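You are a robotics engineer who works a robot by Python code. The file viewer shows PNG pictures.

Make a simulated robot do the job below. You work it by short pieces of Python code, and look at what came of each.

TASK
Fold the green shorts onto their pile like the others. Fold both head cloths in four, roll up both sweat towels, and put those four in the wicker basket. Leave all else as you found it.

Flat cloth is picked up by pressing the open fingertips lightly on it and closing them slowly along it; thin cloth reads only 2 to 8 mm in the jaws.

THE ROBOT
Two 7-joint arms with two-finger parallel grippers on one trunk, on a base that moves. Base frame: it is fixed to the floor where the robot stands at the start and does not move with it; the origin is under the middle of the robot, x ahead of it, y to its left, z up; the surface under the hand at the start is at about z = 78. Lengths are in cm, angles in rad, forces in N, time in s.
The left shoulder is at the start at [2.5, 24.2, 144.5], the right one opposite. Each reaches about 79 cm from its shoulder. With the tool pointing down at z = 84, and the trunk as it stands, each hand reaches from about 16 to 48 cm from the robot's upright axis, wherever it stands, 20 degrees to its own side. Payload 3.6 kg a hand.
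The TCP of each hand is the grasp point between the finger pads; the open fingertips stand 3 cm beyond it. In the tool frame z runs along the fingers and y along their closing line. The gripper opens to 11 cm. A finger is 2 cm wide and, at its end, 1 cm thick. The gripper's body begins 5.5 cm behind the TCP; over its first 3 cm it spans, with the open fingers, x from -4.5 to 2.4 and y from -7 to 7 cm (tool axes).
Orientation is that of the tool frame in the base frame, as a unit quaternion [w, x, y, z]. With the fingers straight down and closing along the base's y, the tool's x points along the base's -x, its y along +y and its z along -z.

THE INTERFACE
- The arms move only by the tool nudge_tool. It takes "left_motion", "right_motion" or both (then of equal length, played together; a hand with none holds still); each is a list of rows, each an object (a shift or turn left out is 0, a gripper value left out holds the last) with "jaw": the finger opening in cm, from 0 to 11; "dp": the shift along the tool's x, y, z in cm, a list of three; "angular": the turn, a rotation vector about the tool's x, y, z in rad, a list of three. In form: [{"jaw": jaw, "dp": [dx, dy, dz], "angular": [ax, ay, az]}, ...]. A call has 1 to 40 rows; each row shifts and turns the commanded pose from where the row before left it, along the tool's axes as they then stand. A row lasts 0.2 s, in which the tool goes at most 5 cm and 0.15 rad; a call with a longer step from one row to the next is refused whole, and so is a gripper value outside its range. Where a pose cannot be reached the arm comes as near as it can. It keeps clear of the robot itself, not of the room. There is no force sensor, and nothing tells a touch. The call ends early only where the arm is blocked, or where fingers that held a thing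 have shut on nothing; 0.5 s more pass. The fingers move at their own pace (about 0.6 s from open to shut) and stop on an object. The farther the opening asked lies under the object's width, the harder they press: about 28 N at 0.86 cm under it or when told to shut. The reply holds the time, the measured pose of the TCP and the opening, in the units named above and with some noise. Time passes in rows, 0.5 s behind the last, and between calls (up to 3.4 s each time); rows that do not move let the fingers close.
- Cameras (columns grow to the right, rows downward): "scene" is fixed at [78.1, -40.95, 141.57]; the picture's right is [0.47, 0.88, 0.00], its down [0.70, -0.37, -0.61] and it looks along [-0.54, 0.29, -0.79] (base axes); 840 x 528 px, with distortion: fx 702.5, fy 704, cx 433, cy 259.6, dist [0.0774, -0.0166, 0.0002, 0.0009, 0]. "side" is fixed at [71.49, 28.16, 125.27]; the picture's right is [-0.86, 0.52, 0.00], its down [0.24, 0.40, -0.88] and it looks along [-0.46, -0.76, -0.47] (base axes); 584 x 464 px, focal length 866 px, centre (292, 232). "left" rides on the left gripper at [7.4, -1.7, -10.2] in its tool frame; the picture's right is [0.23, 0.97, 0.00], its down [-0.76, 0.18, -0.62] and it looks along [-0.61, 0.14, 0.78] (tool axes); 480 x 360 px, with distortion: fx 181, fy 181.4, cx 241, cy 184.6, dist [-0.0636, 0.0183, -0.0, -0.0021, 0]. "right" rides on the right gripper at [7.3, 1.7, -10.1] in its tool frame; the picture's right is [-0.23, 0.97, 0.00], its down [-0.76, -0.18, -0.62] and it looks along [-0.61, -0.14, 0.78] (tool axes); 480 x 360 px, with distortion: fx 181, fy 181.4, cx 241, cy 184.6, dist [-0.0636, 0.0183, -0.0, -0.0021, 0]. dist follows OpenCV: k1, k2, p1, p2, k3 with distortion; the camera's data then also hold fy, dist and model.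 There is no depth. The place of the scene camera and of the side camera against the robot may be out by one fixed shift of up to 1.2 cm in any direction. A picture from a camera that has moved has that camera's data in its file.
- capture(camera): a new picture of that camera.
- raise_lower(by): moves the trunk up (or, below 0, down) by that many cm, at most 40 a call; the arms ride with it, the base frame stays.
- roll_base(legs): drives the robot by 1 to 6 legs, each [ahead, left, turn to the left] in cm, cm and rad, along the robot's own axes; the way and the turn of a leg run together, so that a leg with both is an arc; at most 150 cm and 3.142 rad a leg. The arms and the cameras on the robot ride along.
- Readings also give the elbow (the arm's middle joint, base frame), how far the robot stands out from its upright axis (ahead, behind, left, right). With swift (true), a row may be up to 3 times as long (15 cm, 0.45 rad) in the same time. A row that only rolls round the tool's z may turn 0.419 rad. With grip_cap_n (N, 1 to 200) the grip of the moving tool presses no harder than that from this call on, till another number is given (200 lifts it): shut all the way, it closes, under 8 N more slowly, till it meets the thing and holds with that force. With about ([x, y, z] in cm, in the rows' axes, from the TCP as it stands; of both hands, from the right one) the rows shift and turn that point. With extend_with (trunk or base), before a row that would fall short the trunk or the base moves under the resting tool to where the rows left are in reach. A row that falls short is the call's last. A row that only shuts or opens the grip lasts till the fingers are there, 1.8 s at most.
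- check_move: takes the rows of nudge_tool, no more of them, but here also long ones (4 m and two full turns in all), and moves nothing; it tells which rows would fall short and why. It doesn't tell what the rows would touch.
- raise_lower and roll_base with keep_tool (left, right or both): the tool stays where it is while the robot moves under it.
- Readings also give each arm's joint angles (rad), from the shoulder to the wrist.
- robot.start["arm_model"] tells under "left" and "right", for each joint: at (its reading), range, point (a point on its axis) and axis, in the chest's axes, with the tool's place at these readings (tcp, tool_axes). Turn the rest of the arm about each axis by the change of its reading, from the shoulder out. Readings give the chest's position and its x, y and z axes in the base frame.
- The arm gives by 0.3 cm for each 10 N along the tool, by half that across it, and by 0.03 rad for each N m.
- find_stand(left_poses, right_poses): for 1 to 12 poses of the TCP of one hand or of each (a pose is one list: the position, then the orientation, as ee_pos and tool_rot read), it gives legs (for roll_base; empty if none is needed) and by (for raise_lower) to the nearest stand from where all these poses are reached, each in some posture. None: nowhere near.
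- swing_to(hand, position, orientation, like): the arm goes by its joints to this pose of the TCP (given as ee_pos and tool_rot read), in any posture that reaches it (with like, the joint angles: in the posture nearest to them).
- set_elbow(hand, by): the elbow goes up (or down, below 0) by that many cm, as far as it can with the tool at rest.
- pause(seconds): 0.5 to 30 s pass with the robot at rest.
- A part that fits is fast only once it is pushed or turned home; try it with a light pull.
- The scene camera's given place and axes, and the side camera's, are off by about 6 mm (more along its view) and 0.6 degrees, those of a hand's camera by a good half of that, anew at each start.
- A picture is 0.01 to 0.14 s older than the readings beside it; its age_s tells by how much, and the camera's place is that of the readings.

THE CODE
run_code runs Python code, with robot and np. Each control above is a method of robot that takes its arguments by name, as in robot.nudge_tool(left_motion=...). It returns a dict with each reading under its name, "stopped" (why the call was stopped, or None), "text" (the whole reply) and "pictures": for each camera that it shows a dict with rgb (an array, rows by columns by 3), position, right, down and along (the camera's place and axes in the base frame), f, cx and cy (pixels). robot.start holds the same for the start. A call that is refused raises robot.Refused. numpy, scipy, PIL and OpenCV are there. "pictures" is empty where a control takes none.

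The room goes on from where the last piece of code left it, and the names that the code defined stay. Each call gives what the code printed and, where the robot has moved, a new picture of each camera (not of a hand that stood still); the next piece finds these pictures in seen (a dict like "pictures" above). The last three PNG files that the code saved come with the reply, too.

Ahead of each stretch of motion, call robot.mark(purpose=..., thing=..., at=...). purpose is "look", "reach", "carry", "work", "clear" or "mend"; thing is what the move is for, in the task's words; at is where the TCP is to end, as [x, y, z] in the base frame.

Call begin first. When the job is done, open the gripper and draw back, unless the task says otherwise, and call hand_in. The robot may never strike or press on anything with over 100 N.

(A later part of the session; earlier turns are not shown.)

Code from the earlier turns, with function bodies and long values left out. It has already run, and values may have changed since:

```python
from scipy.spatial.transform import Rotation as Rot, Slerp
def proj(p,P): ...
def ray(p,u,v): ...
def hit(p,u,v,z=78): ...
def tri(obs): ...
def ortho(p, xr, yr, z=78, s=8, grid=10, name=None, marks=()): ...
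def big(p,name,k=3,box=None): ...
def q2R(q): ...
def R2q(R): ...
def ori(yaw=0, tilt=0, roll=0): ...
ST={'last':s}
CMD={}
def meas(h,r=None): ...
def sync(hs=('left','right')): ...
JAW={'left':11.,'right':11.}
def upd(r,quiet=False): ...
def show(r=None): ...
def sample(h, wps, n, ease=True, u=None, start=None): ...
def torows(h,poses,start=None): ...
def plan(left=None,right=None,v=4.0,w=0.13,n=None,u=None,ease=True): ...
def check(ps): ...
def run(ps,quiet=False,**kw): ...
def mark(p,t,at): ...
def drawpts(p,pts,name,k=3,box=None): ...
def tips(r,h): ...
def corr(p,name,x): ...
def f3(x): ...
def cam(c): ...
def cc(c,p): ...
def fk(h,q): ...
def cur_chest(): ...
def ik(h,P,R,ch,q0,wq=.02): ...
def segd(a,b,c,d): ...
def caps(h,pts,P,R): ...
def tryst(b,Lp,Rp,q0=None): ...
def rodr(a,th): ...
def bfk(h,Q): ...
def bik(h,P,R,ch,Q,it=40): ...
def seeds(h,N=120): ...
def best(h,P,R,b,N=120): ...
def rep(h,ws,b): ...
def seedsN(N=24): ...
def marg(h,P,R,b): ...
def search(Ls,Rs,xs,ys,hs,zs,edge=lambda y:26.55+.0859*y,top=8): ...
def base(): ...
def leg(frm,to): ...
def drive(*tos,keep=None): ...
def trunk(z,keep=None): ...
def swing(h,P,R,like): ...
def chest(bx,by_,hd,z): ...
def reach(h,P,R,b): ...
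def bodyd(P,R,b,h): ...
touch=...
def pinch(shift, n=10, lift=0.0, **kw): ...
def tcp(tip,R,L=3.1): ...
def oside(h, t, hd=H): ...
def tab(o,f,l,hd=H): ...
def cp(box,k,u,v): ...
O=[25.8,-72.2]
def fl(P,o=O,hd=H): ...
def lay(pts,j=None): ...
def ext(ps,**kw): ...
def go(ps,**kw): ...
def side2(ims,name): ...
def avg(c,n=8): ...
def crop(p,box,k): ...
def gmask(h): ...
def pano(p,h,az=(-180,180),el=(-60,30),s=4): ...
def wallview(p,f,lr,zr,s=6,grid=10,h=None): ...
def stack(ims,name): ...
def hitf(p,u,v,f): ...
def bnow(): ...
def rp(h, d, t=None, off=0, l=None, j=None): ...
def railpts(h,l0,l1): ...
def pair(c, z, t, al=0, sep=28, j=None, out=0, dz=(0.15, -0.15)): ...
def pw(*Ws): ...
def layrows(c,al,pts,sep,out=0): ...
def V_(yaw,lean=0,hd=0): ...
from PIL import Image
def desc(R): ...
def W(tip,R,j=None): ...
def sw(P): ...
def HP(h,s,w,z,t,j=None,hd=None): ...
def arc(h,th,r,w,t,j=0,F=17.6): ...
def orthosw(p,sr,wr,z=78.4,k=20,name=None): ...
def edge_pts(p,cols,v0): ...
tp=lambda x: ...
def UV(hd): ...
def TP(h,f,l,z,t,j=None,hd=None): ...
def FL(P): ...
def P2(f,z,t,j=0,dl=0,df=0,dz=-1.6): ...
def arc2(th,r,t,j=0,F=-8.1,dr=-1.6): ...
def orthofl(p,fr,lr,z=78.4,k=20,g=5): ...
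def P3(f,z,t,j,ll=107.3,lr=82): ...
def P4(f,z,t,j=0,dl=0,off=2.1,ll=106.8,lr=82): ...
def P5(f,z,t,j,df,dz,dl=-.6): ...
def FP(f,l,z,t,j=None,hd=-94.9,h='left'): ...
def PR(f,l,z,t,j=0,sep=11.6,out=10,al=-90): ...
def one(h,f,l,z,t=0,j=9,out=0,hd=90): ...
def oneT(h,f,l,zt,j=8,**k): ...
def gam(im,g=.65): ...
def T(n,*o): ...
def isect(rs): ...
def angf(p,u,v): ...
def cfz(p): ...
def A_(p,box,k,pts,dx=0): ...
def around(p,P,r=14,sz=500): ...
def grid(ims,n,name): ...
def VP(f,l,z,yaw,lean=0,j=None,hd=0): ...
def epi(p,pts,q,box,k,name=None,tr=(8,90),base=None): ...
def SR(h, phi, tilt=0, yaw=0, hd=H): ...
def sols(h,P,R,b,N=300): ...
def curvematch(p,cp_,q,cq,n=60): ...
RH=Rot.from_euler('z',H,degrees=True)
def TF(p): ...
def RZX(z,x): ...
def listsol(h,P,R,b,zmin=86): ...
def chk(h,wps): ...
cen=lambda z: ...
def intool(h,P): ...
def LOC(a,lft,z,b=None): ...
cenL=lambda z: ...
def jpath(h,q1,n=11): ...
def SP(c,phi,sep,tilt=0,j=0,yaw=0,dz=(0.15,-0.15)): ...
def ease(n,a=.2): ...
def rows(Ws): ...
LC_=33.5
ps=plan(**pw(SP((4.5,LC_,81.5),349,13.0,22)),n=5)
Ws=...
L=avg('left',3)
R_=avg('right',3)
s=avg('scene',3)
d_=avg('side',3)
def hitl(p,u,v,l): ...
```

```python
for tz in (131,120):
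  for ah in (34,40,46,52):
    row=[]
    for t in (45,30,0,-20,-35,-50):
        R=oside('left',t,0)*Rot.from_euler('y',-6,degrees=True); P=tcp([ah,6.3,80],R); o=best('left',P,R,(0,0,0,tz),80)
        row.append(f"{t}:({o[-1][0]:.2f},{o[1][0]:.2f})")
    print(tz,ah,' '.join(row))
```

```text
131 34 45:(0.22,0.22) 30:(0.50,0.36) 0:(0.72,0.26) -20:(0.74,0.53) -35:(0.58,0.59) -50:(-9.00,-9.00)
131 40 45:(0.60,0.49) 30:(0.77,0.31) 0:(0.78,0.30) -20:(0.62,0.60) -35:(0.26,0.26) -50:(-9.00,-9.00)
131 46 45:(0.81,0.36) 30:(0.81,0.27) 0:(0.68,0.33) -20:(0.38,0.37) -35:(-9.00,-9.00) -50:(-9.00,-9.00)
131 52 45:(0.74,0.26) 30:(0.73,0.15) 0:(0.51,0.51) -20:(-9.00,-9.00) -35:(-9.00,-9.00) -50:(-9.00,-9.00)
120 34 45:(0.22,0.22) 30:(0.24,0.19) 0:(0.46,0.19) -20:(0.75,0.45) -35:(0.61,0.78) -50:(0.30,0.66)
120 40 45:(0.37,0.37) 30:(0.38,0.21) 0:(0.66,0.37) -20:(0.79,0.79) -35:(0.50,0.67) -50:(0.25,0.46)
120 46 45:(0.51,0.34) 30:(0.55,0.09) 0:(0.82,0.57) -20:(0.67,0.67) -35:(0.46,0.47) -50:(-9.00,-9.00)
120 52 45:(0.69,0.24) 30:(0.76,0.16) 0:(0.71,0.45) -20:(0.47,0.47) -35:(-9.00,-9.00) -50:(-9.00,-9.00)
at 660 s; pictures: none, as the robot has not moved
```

```python
def RP(f,z,t,j,sep=12.6,out=6,lc=None): return pair((f,LC_ if lc is None else lc),z,t,0,sep,j,out)
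G0=RP(6.8,86,5,8.5,14,8)
QQ={}
for h in('left','right'):
    Q,pts=sols(h,G0[h][0],G0[h][1],bnow()); i=np.where(Q[:,5]<0)[0]; q0=np.array(ST['last'][h+'_joint angles'])
    j=i[np.argmin(np.abs(Q[i,2]+1.75))]; QQ[h]=Q[j]; print(h,np.round(q0,2),np.round(Q[j],2),FL(pts[j,3])); jpath(h,Q[j],9)
```

```text
left [ 1.27  0.59 -2.55  1.19  0.34  1.15  2.98] [ 1.22  0.48 -1.78  1.71  1.42 -1.28  0.15] [ -3.6  69.2 118.4]
  tip [ 4.  48.2 83.7] cam [ 2.7 57.6 96. ] wrist [ 4.2 68.7 91.9]
  tip [ 6.6 45.5 82.2] cam [ 0.9 53.6 94.1] wrist [ 4.6 64.9 92.6]
  tip [ 8.9 43.4 81.2] cam [-0.  50.4 91.7] wrist [ 4.8 61.1 93.7]
  tip [10.5 41.8 80.6] cam [-0.3 48.5 89.6] wrist [ 5.1 57.5 95.2]
  tip [11.1 40.8 80.5] cam [-0.1 47.9 88.5] wrist [ 5.3 54.2 97.1]
  tip [10.9 40.2 80.9] cam [ 0.4 48.4 88.9] wrist [ 5.3 51.  99.4]
  tip [ 9.9 39.9 82. ] cam [ 1.4 49.5 90.8] wrist [  5.3  48.2 102. ]
  tip [ 8.4 40.  83.7] cam [ 3.2 50.3 94.1] wrist [  5.2  45.7 104.9]
  tip [ 6.8 40.5 86.2] cam [ 5.8 50.3 98.2] wrist [  4.9  43.6 108. ]
right [ 1.26  0.58 -2.53  1.2   0.35  1.12  2.99] [ 1.18  0.46 -1.74  1.69  1.41 -1.32  0.15] [ -3.9  -2.4 117.4]
  tip [ 3.8 18.6 83.4] cam [ 2.4  9.2 95.7] wrist [ 3.8 -1.9 91.7]
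  tip [ 6.5 21.3 81.9] cam [ 0.7 13.2 93.8] wrist [ 4.2  2.  92.3]
  tip [ 8.7 23.4 80.8] cam [-0.3 16.5 91.4] wrist [ 4.5  5.8 93.4]
  tip [10.2 25.  80.2] cam [-0.5 18.5 89.3] wrist [ 4.8  9.4 94.9]
  tip [10.8 26.1 80.1] cam [-0.4 19.1 88.2] wrist [ 5.  12.9 96.8]
  tip [10.6 26.8 80.6] cam [ 0.2 18.6 88.6] wrist [ 5.1 16.  99.1]
  tip [ 9.7 27.  81.7] cam [ 1.2 17.5 90.5] wrist [  5.2  18.9 101.7]
  tip [ 8.3 27.  83.4] cam [ 3.1 16.7 93.8] wrist [  5.1  21.3 104.6]
  tip [ 6.8 26.5 85.8] cam [ 5.8 16.7 97.9] wrist [  4.9  23.4 107.7]
at 660 s; pictures: none, as the robot has not moved
```

```python
def jrows(h,q1,end,n,bump=0,j1=None):
    q0=np.array(ST['last'][h+'_joint angles']); t=np.r_[0,ease(n,.15)]; Q=q0+t[:,None]*(q1-q0)
    p,R,pts,_=bfk(h,Q); b=bnow(); cp_,cR=chest(b[0],b[1],np.radians(b[2]),b[3]); P=cR.apply(p)+cp_; R=cR*Rot.from_matrix(R)
    d0=CMD[h][0]-P[0]; d1=end[0]-P[-1]; r0=(CMD[h][1]*R[0].inv()).as_rotvec(); r1=(end[1]*R[-1].inv()).as_rotvec(); out=[]
    for i in range(1,n+1):
        u=t[i]; bz=np.array(bump,float)*np.sin(np.pi*u**.85) if np.ndim(bump) else np.array([0,0,bump*np.sin(np.pi*u**.85)])
        out.append((P[i]+d0*(1-u)+d1*u+bz,Rot.from_rotvec(r0*(1-u)+r1*u)*R[i],JAW[h]+(end[2]-JAW[h])*u))
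    return out
G0=RP(6.8,84.5,4,8.5,13.2,7)
for h in('left','right'):
    Q,pts=sols(h,G0[h][0],G0[h][1],bnow()); i=np.where(Q[:,5]<0)[0]; QQ[h]=Q[i[np.argmin(np.abs(Q[i,2]+1.9))]]
ps={h:jrows(h,QQ[h],G0[h],20,RH.apply([0,sg*2,7.5])) for h,sg in(('left',1),('right',-1))}
print(max(np.linalg.norm(r['angular']) for h in ps for r in torows(h,ps[h]))); print([FL(tp(x)).tolist() for x in ps['left'][::2]])
mark('reach','yellow sweat towel',RP(6.8,79,0,8.5)['left'][0])
r=go(ps)
```

```text
0.21412792890898816
[[4.7, 48.2, 84.5], [6.5, 47.1, 85.9], [8.8, 45.7, 87.3], [10.6, 44.5, 88.0], [11.6, 43.5, 88.0], [11.8, 42.6, 87.4], [11.1, 41.7, 86.6], [9.8, 41.0, 85.6], [8.2, 40.4, 84.9], [7.0, 40.1, 84.7]]
every row is in reach
Traceback (most recent call last):
  File "code249", line 15, in <module>
    r=go(ps)
  File "code44", line 16, in go
    return run(ps,**kw)
  File "code4", line 66, in run
    r=robot.nudge_tool(**{h+'_motion':torows(h,x) for h,x in part.items()},**kw)
Refused: row 3 steps farther than a row can; nothing moved
at 660 s; pictures: scene, side
```

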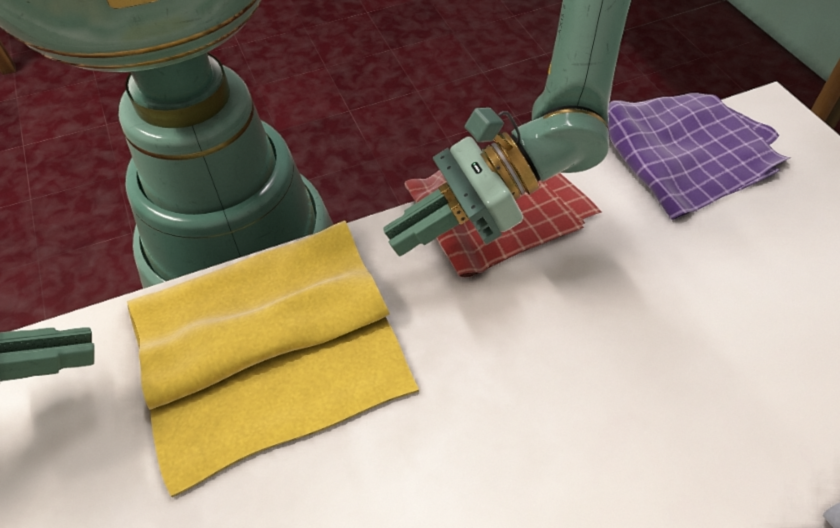

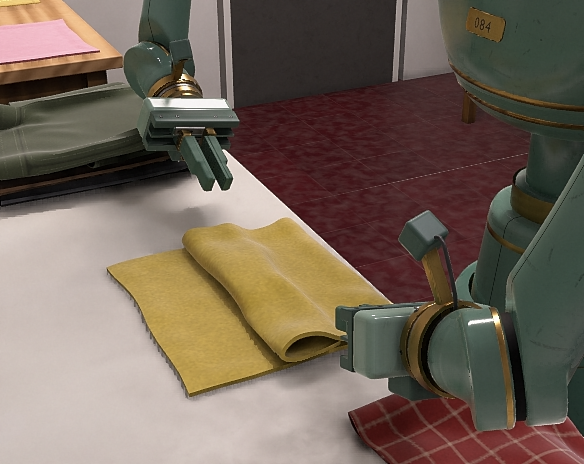

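```python
ps={h:jrows(h,QQ[h],G0[h],29,RH.apply([0,sg*2,7.5])) for h,sg in(('left',1),('right',-1))}
print(max(np.linalg.norm(r['angular']) for h in ps for r in torows(h,ps[h])))
r=go(ps)
L=avg('left',2);R_=avg('right',2); side2([crop(L,(100,20,380,240),2.8),crop(R_,(100,20,380,240),2.8)],'a.png')
```

```text
0.14743544463708244
every row is in reach
t 666.6 stopped None base [-5.68, -36.32, -0.087] chest [-3.21, -36.52, 131.02] trunk [-42.3, 34.0] out [47.0, 32.0, 36.0, 35.0]
  left [ 35.81 -32.46  87.73] err [-0.01 -0.03  0.01] 0.005 jaw 8.53 q [1.6, 0.211, -2.391, 1.642, 1.531, -0.724, 0.187] el [31.9, -10.61, 127.92]
  right [ 34.61 -46.41  87.48] err [-0.02 -0.07  0.06] 0.008 jaw 8.4 q [1.592, 0.192, -2.386, 1.625, 1.541, -0.737, 0.202] el [27.22, -67.31, 127.58]
at 667 s; pictures: scene, right, left, side, a.png
```

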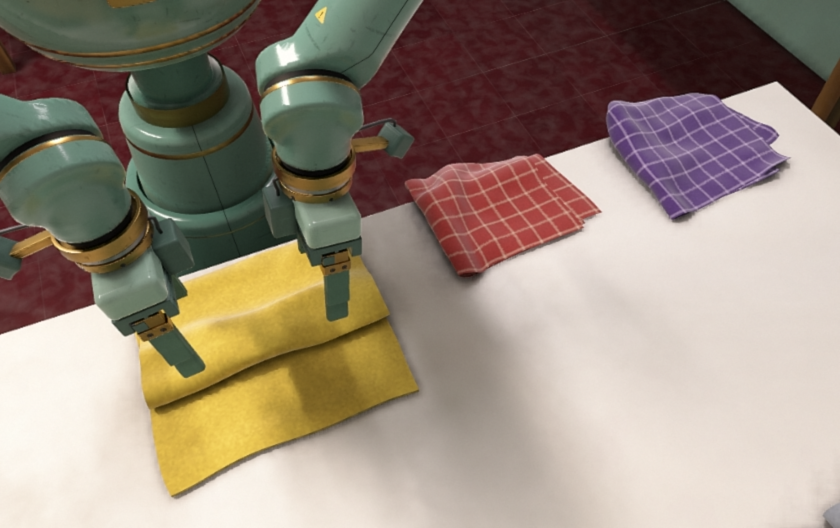

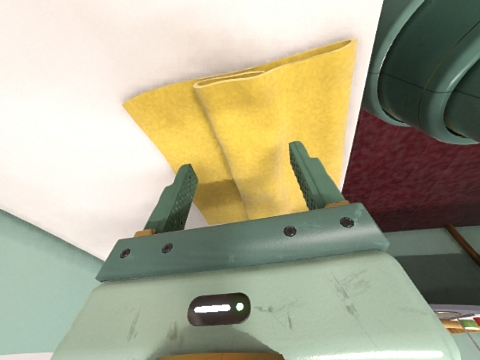

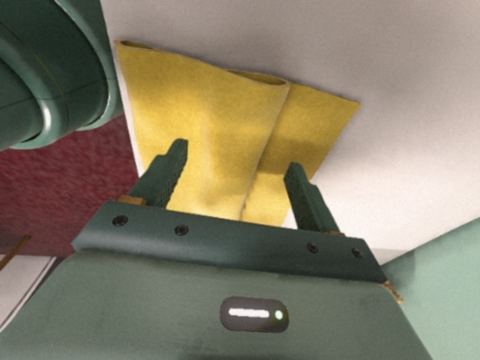

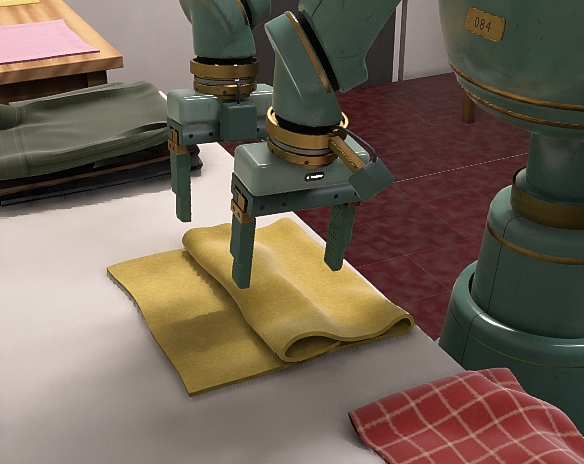

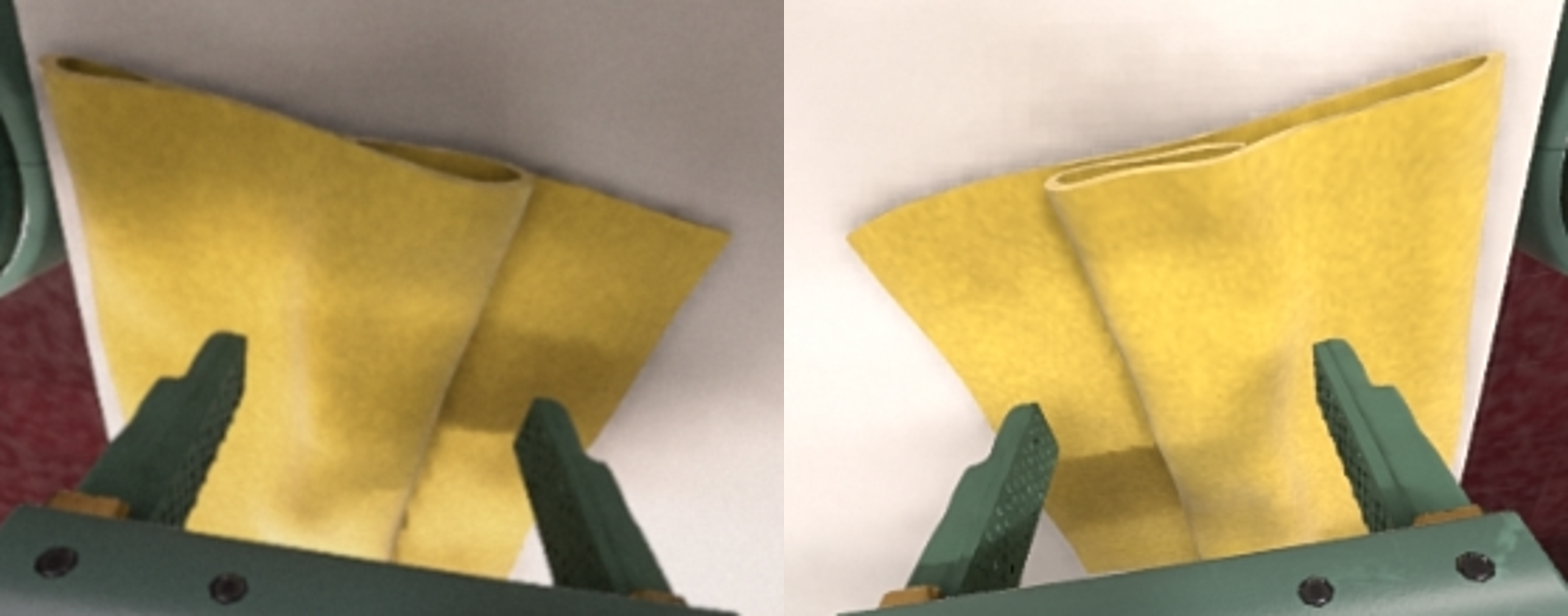

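```python
ps=plan(**pw(RP(7.15,82,-1,8.5,13,6),RP(7.15,79.05,-3,8.5,13,6)),v=1.6); r=go(ps)
touch(['left','right'],step=.22,give=.15,maxd=1.1)
```

```text
every row is in reach
t 668.0 stopped None base [-5.68, -36.32, -0.087] chest [-3.2, -36.48, 131.05] trunk [-42.3, 34.0] out [48.0, 32.0, 37.0, 36.0]
  left [ 36.51 -32.67  82.27] err [-0.02 -0.02 -0.01] 0.005 jaw 8.53 q [1.33, 0.229, -2.173, 1.337, 1.735, -0.915, -0.14] el [30.09, -10.3, 120.2]
  right [ 35.35 -46.36  82.06] err [-0.01 -0.11  0.08] 0.004 jaw 8.4 q [1.319, 0.213, -2.164, 1.318, 1.742, -0.927, -0.129] el [25.29, -67.42, 119.91]
left cmd 82.06 meas [ 36.52 -32.61  82.11] give 0.05 ; right cmd 81.76 meas [ 35.36 -46.33  81.82] give 0.06 ; 
left cmd 81.84 meas [ 36.54 -32.69  81.94] give 0.1 ; right cmd 81.54 meas [ 35.32 -46.3   81.6 ] give 0.06 ; 
left cmd 81.62 meas [ 36.51 -32.69  81.87] give 0.25 ; right cmd 81.32 meas [ 35.33 -46.31  81.43] give 0.11 ; 
right cmd 81.1 meas [ 35.33 -46.32  81.36] give 0.26 ;
at 670 s; pictures: scene, right, left, side
```

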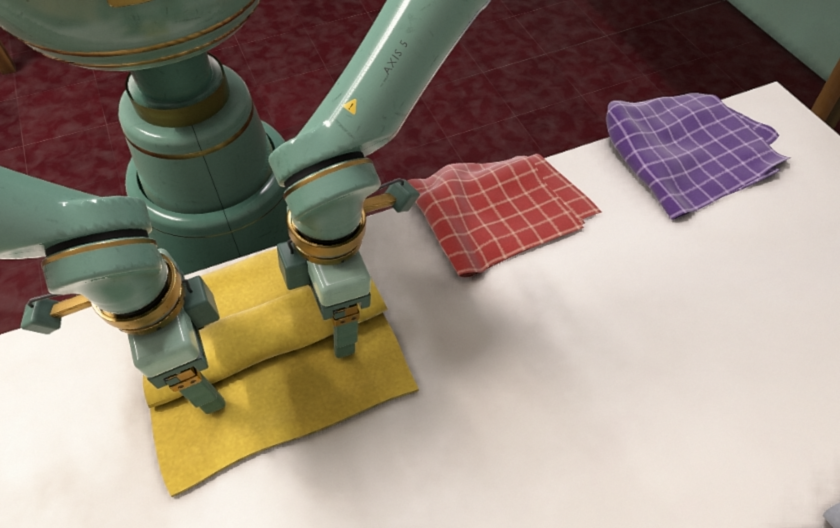

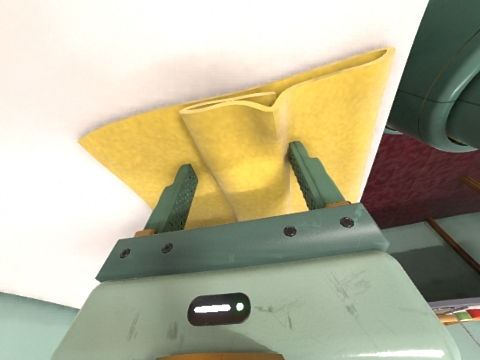

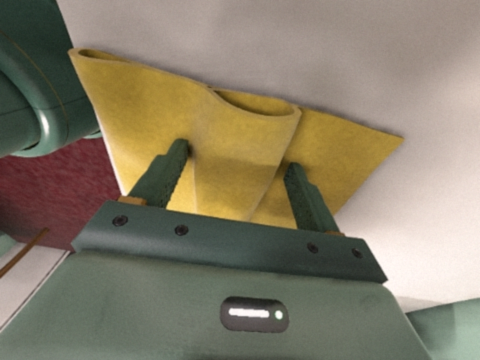

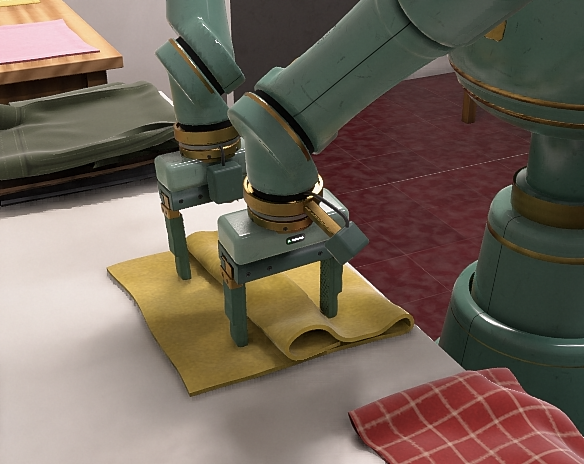

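```python
show()
S=avg('scene',4); D=avg('side',4); L=avg('left',4); R_=avg('right',4)
big(S,'a.png',1.6); big(D,'b.png',2); side2([crop(L,(0,0,480,360),1.6),crop(R_,(0,0,480,360),1.6)],'c.png')
for h in('left','right'): print(h,FL(CMD[h][0]),FL(tp(CMD[h])),JAW[h])
```

```text
t 670.5 stopped None base [-5.68, -36.32, -0.087] chest [-3.31, -36.48, 131.06] trunk [-42.3, 34.0] out [48.0, 32.0, 37.0, 36.0]
  left [ 36.5  -32.68  81.88] err [-0.03 -0.03  0.26] 0.011 jaw 8.5 q [1.319, 0.225, -2.175, 1.326, 1.719, -0.906, -0.136] el [30.01, -10.41, 119.9]
  right [ 35.33 -46.32  81.36] err [-0.03 -0.07  0.26] 0.004 jaw 8.4 q [1.299, 0.204, -2.162, 1.288, 1.737, -0.92, -0.143] el [25.12, -67.1, 119.31]
left [ 7.3 40.3 81.6] [ 7.2 40.  78.5] 8.5
right [ 7.3 26.7 81.1] [ 7.2 27.  78. ] 8.5
at 670 s; pictures: a.png, b.png, c.png
```

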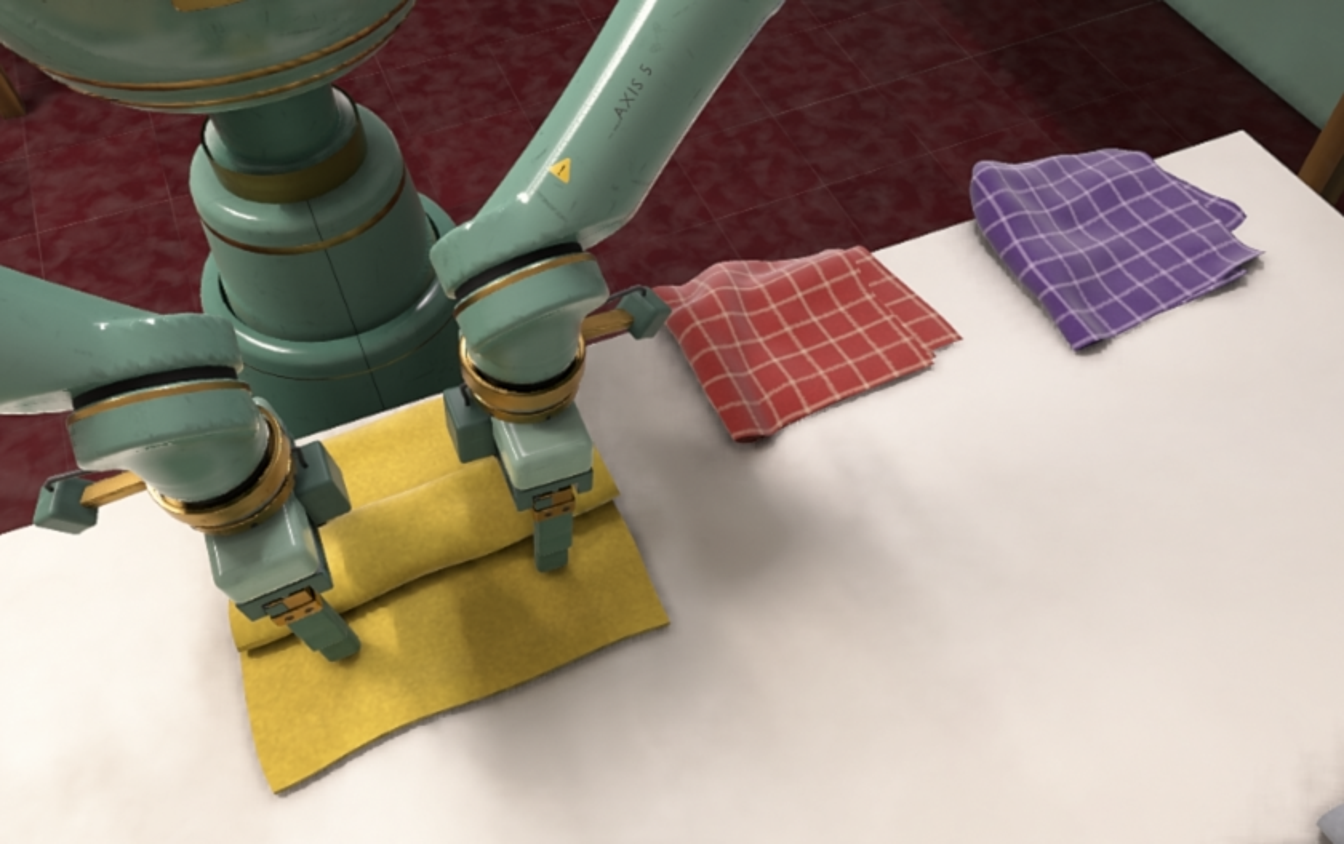

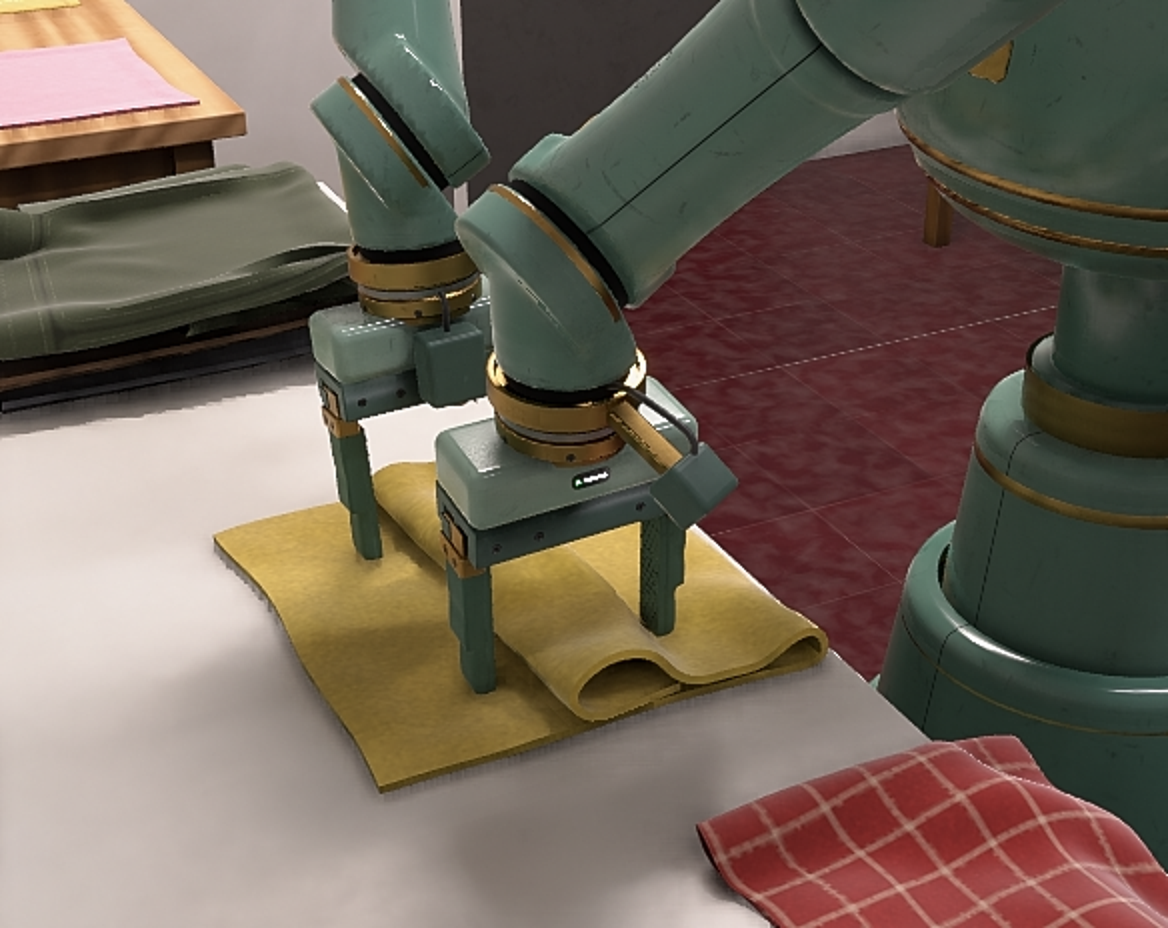

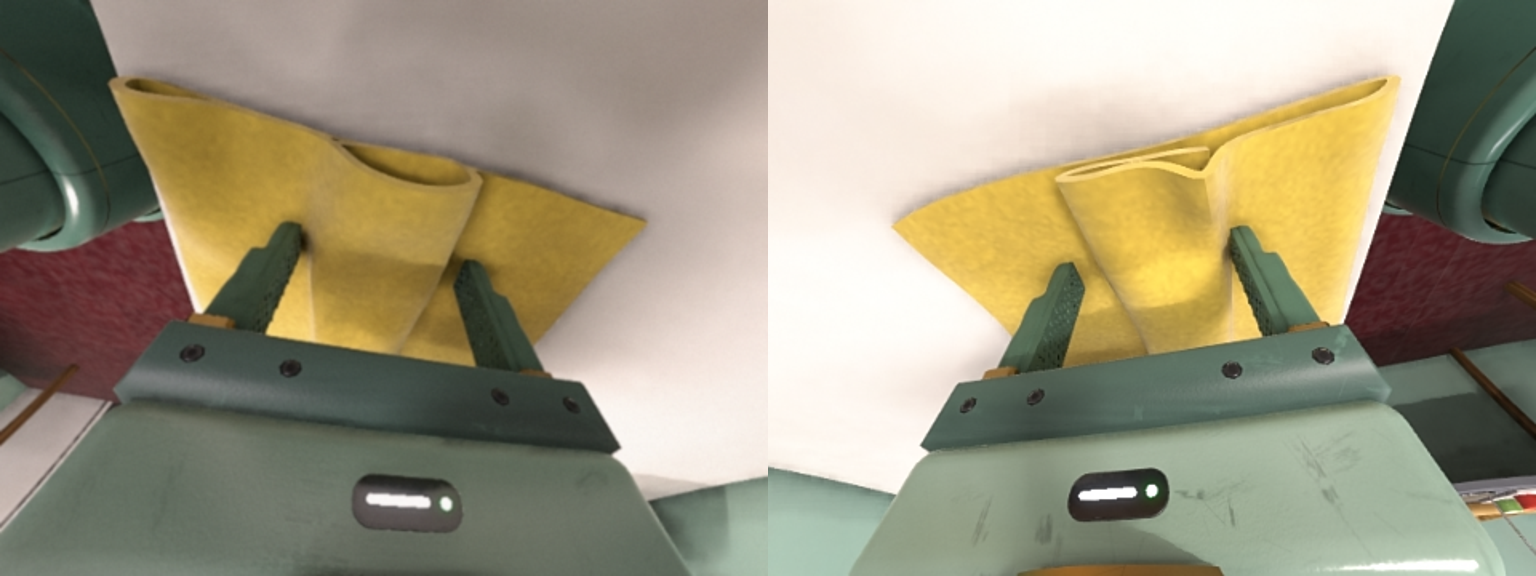

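```python
d=np.r_[tab([0,0],10,0),0]
ps=plan(**{h:[(CMD[h][0]+d,CMD[h][1],JAW[h])] for h in('left','right')},v=1.5)
print(len(ps['left']))
c=check(ps)
if 'every' in c['text']:
    mark('work','yellow sweat towel',CMD['right'][0]+d)
    run(ps)
    S=avg('scene',3); D=avg('side',3); L=avg('left',3); R_=avg('right',3)
    big(S,'a.png',1.6); big(D,'b.png',2); side2([crop(L,(0,0,480,360),1.6),crop(R_,(0,0,480,360),1.6)],'c.png')
```

```text
9
every row is in reach
t 672.7 stopped None base [-5.68, -36.32, -0.087] chest [-3.33, -36.46, 131.06] trunk [-42.3, 34.0] out [59.0, 32.0, 30.0, 30.0]
  left [ 46.43 -33.6   81.91] err [-0.06 -0.1   0.29] 0.009 jaw 8.49 q [1.183, 0.024, -1.939, 0.639, 2.023, -1.131, -0.644] el [28.2, -16.79, 116.51]
  right [ 45.22 -47.14  81.32] err [-0.11 -0.04  0.22] 0.002 jaw 8.4 q [1.155, -0.017, -1.915, 0.552, 2.033, -1.15, -0.677] el [24.09, -59.69, 115.79]
at 673 s; pictures: scene, right, left, side, a.png, b.png, c.png
```

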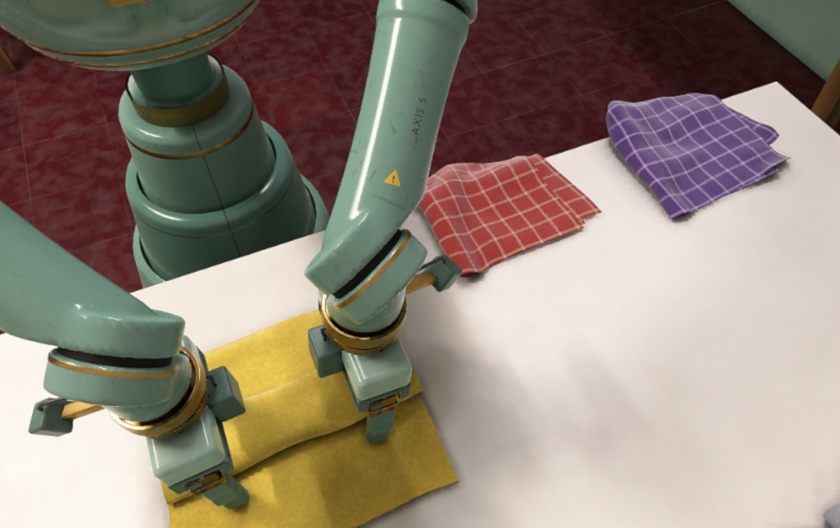

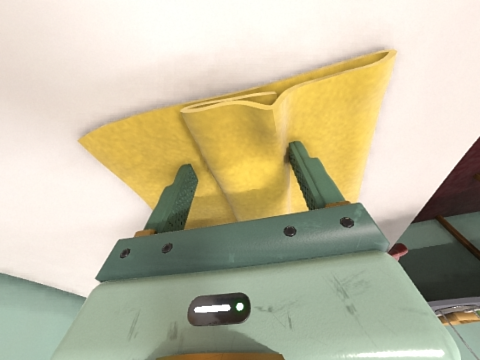

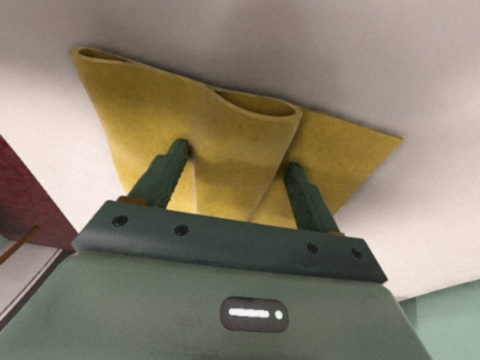

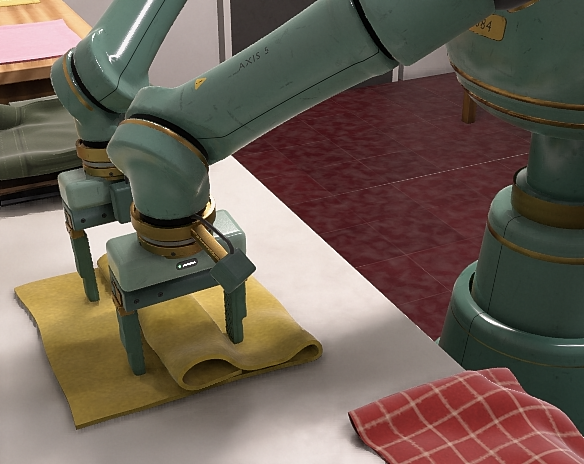

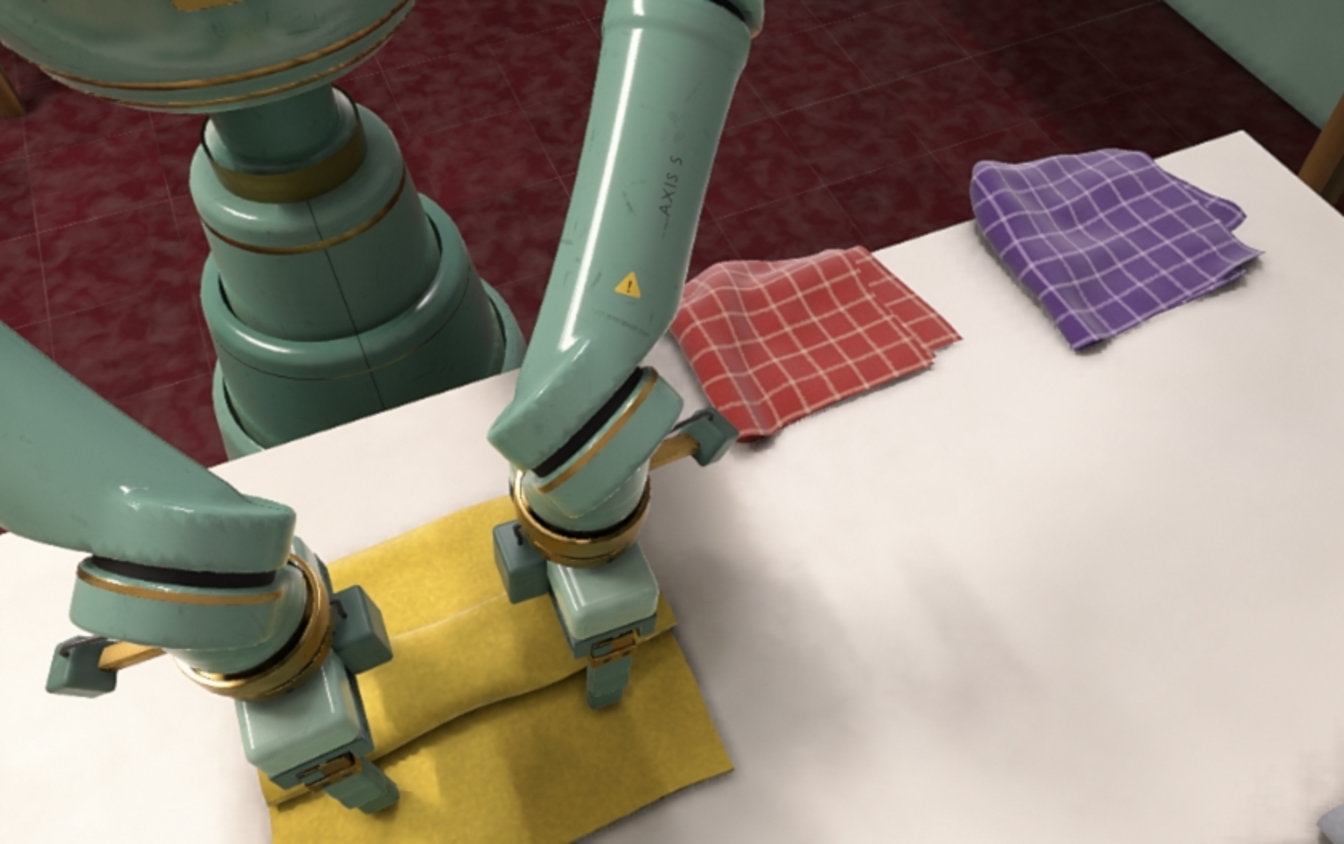

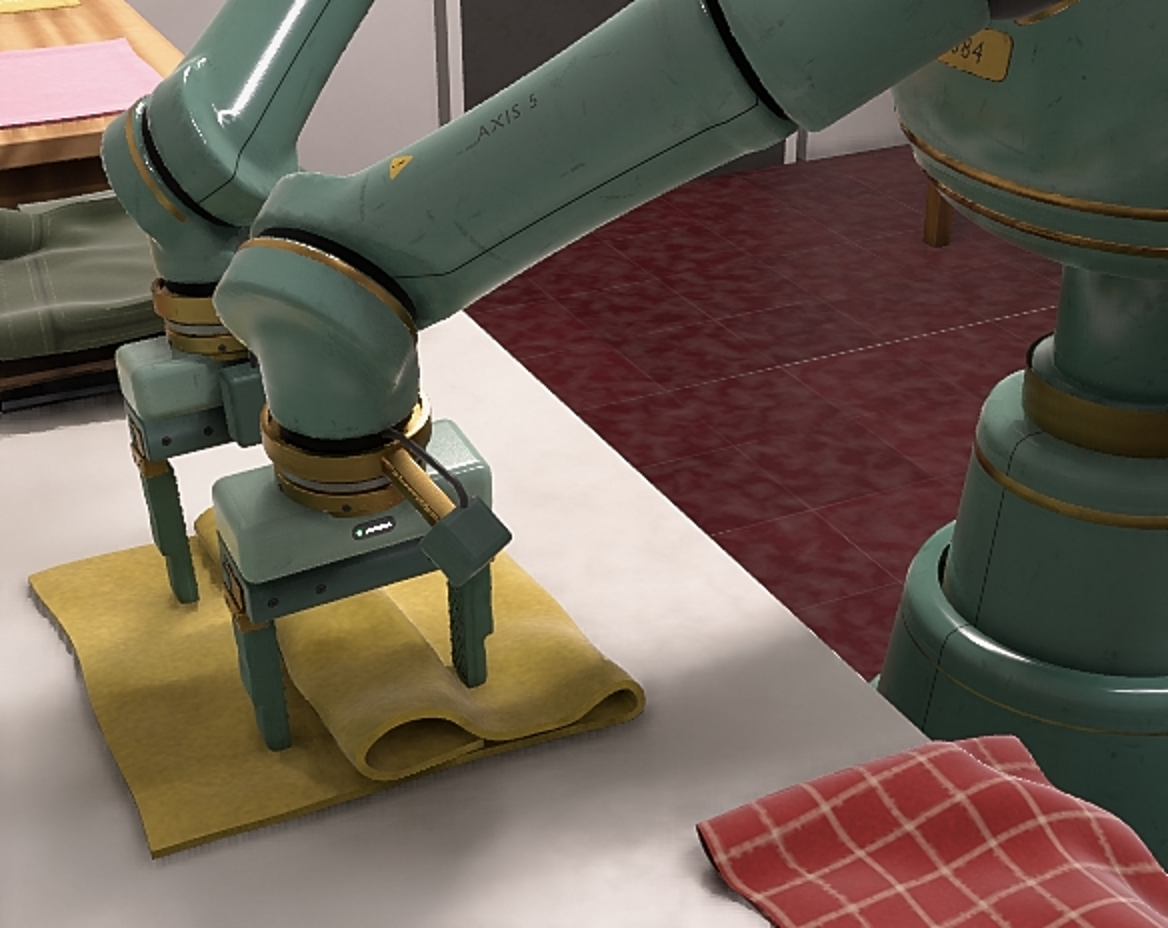

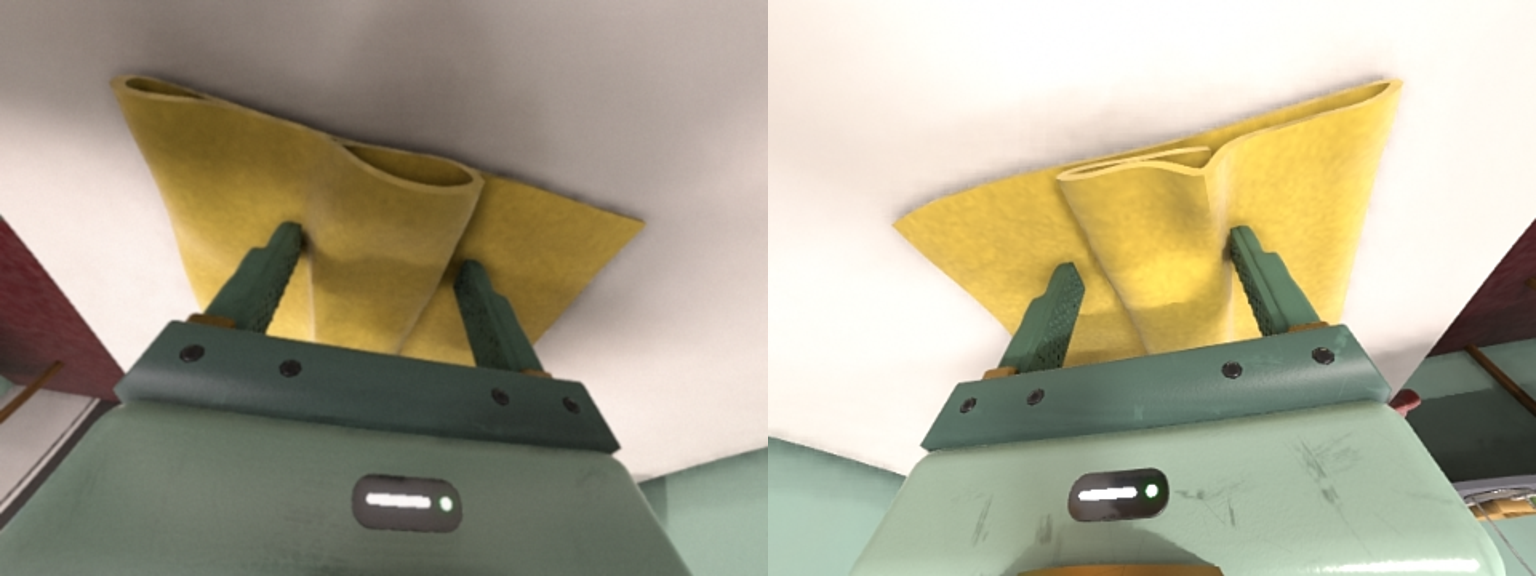

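```python
def RZ(f,zl,t,j,sep=13,out=6,lc=None):
    # as RP, with z the true height of the fingertips' middle (left reads 0.25 high, right 0.25 low)
    return pair((f,LC_ if lc is None else lc),zl,t,0,sep,j,out,dz=(0.25,-0.25))
print([ (FL(RZ(17.15,78.62,0,8.5)[h][0]),RZ(17.15,78.62,0,8.5)[h][0][2]) for h in('left','right')])
fn=17.15-4.25
Ws=[RZ(17.15,78.55,-1,8.5),RZ(17.15,78.62,0,8.5)]+[RZ(fn+j/2,78.62,0,j) for j in (8,7.4,6.8,6.2,5.6,5.0,4.5)]
mark('work','yellow sweat towel',Ws[-1]['right'][0])
run(rows(Ws))
def look(n=3,sb=(0,250,400,464),k=3):
    global S,D,L,R_
    S=avg('scene',n); D=avg('side',n); L=avg('left',n); R_=avg('right',n)
    big(D,'b.png',k,sb); side2([crop(L,(40,20,440,240),2),crop(R_,(40,20,440,240),2)],'c.png')
look()
```

```text
[(array([17.2, 40.3, 82. ]), np.float64(81.95301787564165)), (array([17.2, 26.7, 81.5]), np.float64(81.45301787564165))]
t 674.7 stopped None base [-5.68, -36.32, -0.087] chest [-3.22, -36.48, 130.96] trunk [-42.3, 34.0] out [55.0, 32.0, 34.0, 33.0]
  left [ 44.38 -33.35  82.05] err [ 0.04 -0.03  0.1 ] 0.001 jaw 4.45 q [1.26, 0.122, -2.063, 0.93, 1.92, -0.991, -0.461] el [29.41, -13.71, 118.3]
  right [ 43.17 -46.95  81.56] err [-0.   -0.03  0.11] 0.004 jaw 4.47 q [1.241, 0.101, -2.051, 0.899, 1.906, -0.997, -0.454] el [25.02, -63.69, 117.69]
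at 675 s; pictures: scene, right, left, side, b.png, c.png
```

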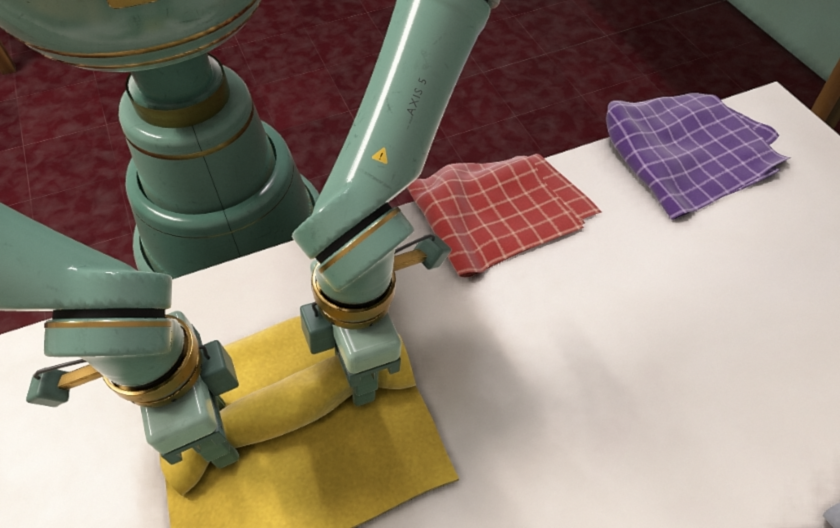

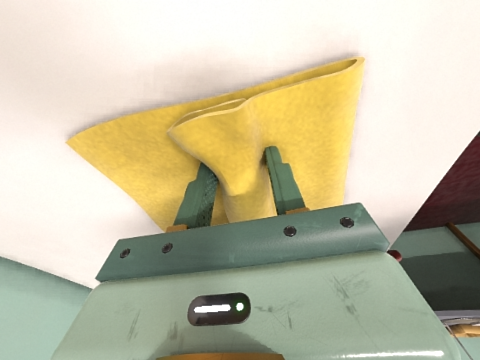

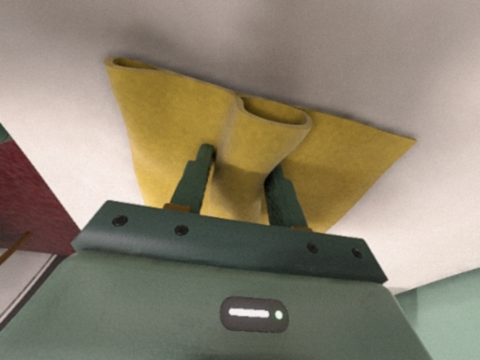

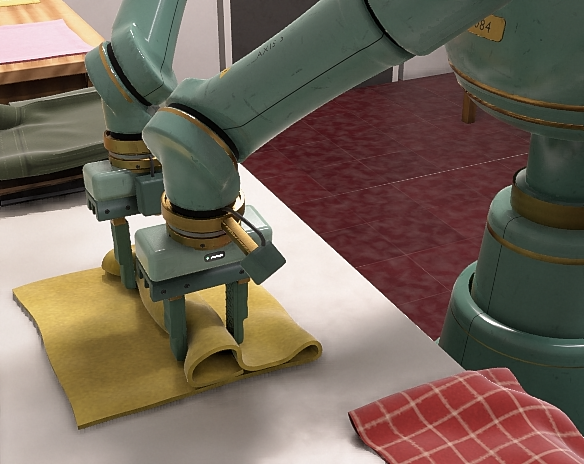

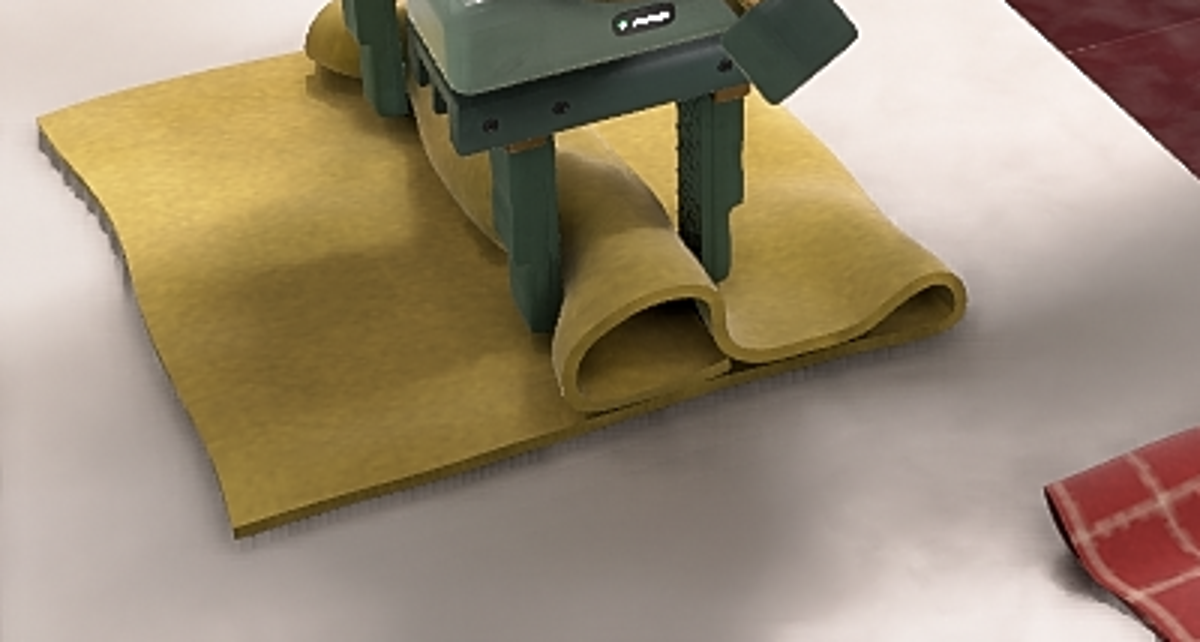

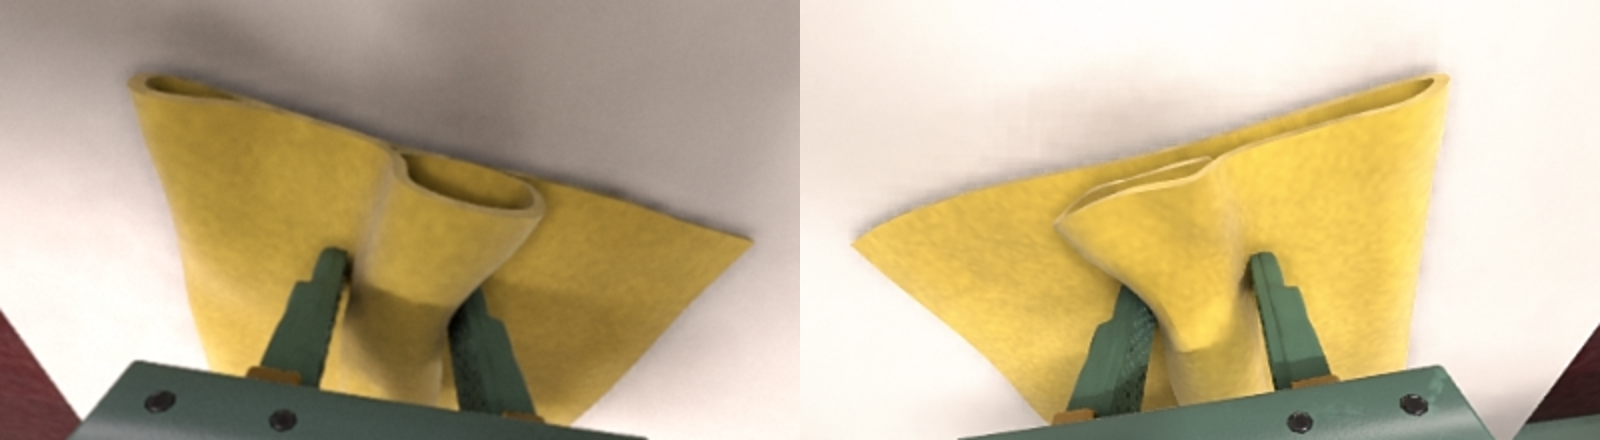

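```python
Ws=[RZ(fn+j/2,z,0,j) for j,z in ((3.9,78.64),(3.3,78.66),(2.7,78.68),(2.2,78.7),(1.7,78.74),(1.2,78.78))]+[RZ(fn+.55,78.82,0,.4),RZ(fn+.55,78.9,0,0),RZ(fn+.55,79.0,0,0)]
run(rows(Ws))
look()
```

```text
t 677.5 stopped None base [-5.68, -36.32, -0.087] chest [-3.2, -36.48, 130.96] trunk [-42.3, 34.0] out [54.0, 32.0, 35.0, 34.0]
  left [ 42.65 -33.2   82.36] err [ 0.   -0.03  0.03] 0.006 jaw 0.9 q [1.29, 0.166, -2.093, 1.066, 1.857, -0.956, -0.365] el [29.8, -12.31, 119.09]
  right [ 41.5  -46.81  81.95] err [ 0.02 -0.04  0.12] 0.003 jaw 1.07 q [1.272, 0.145, -2.082, 1.037, 1.847, -0.969, -0.354] el [25.19, -65.1, 118.59]
at 677 s; pictures: scene, right, left, side, b.png, c.png
```

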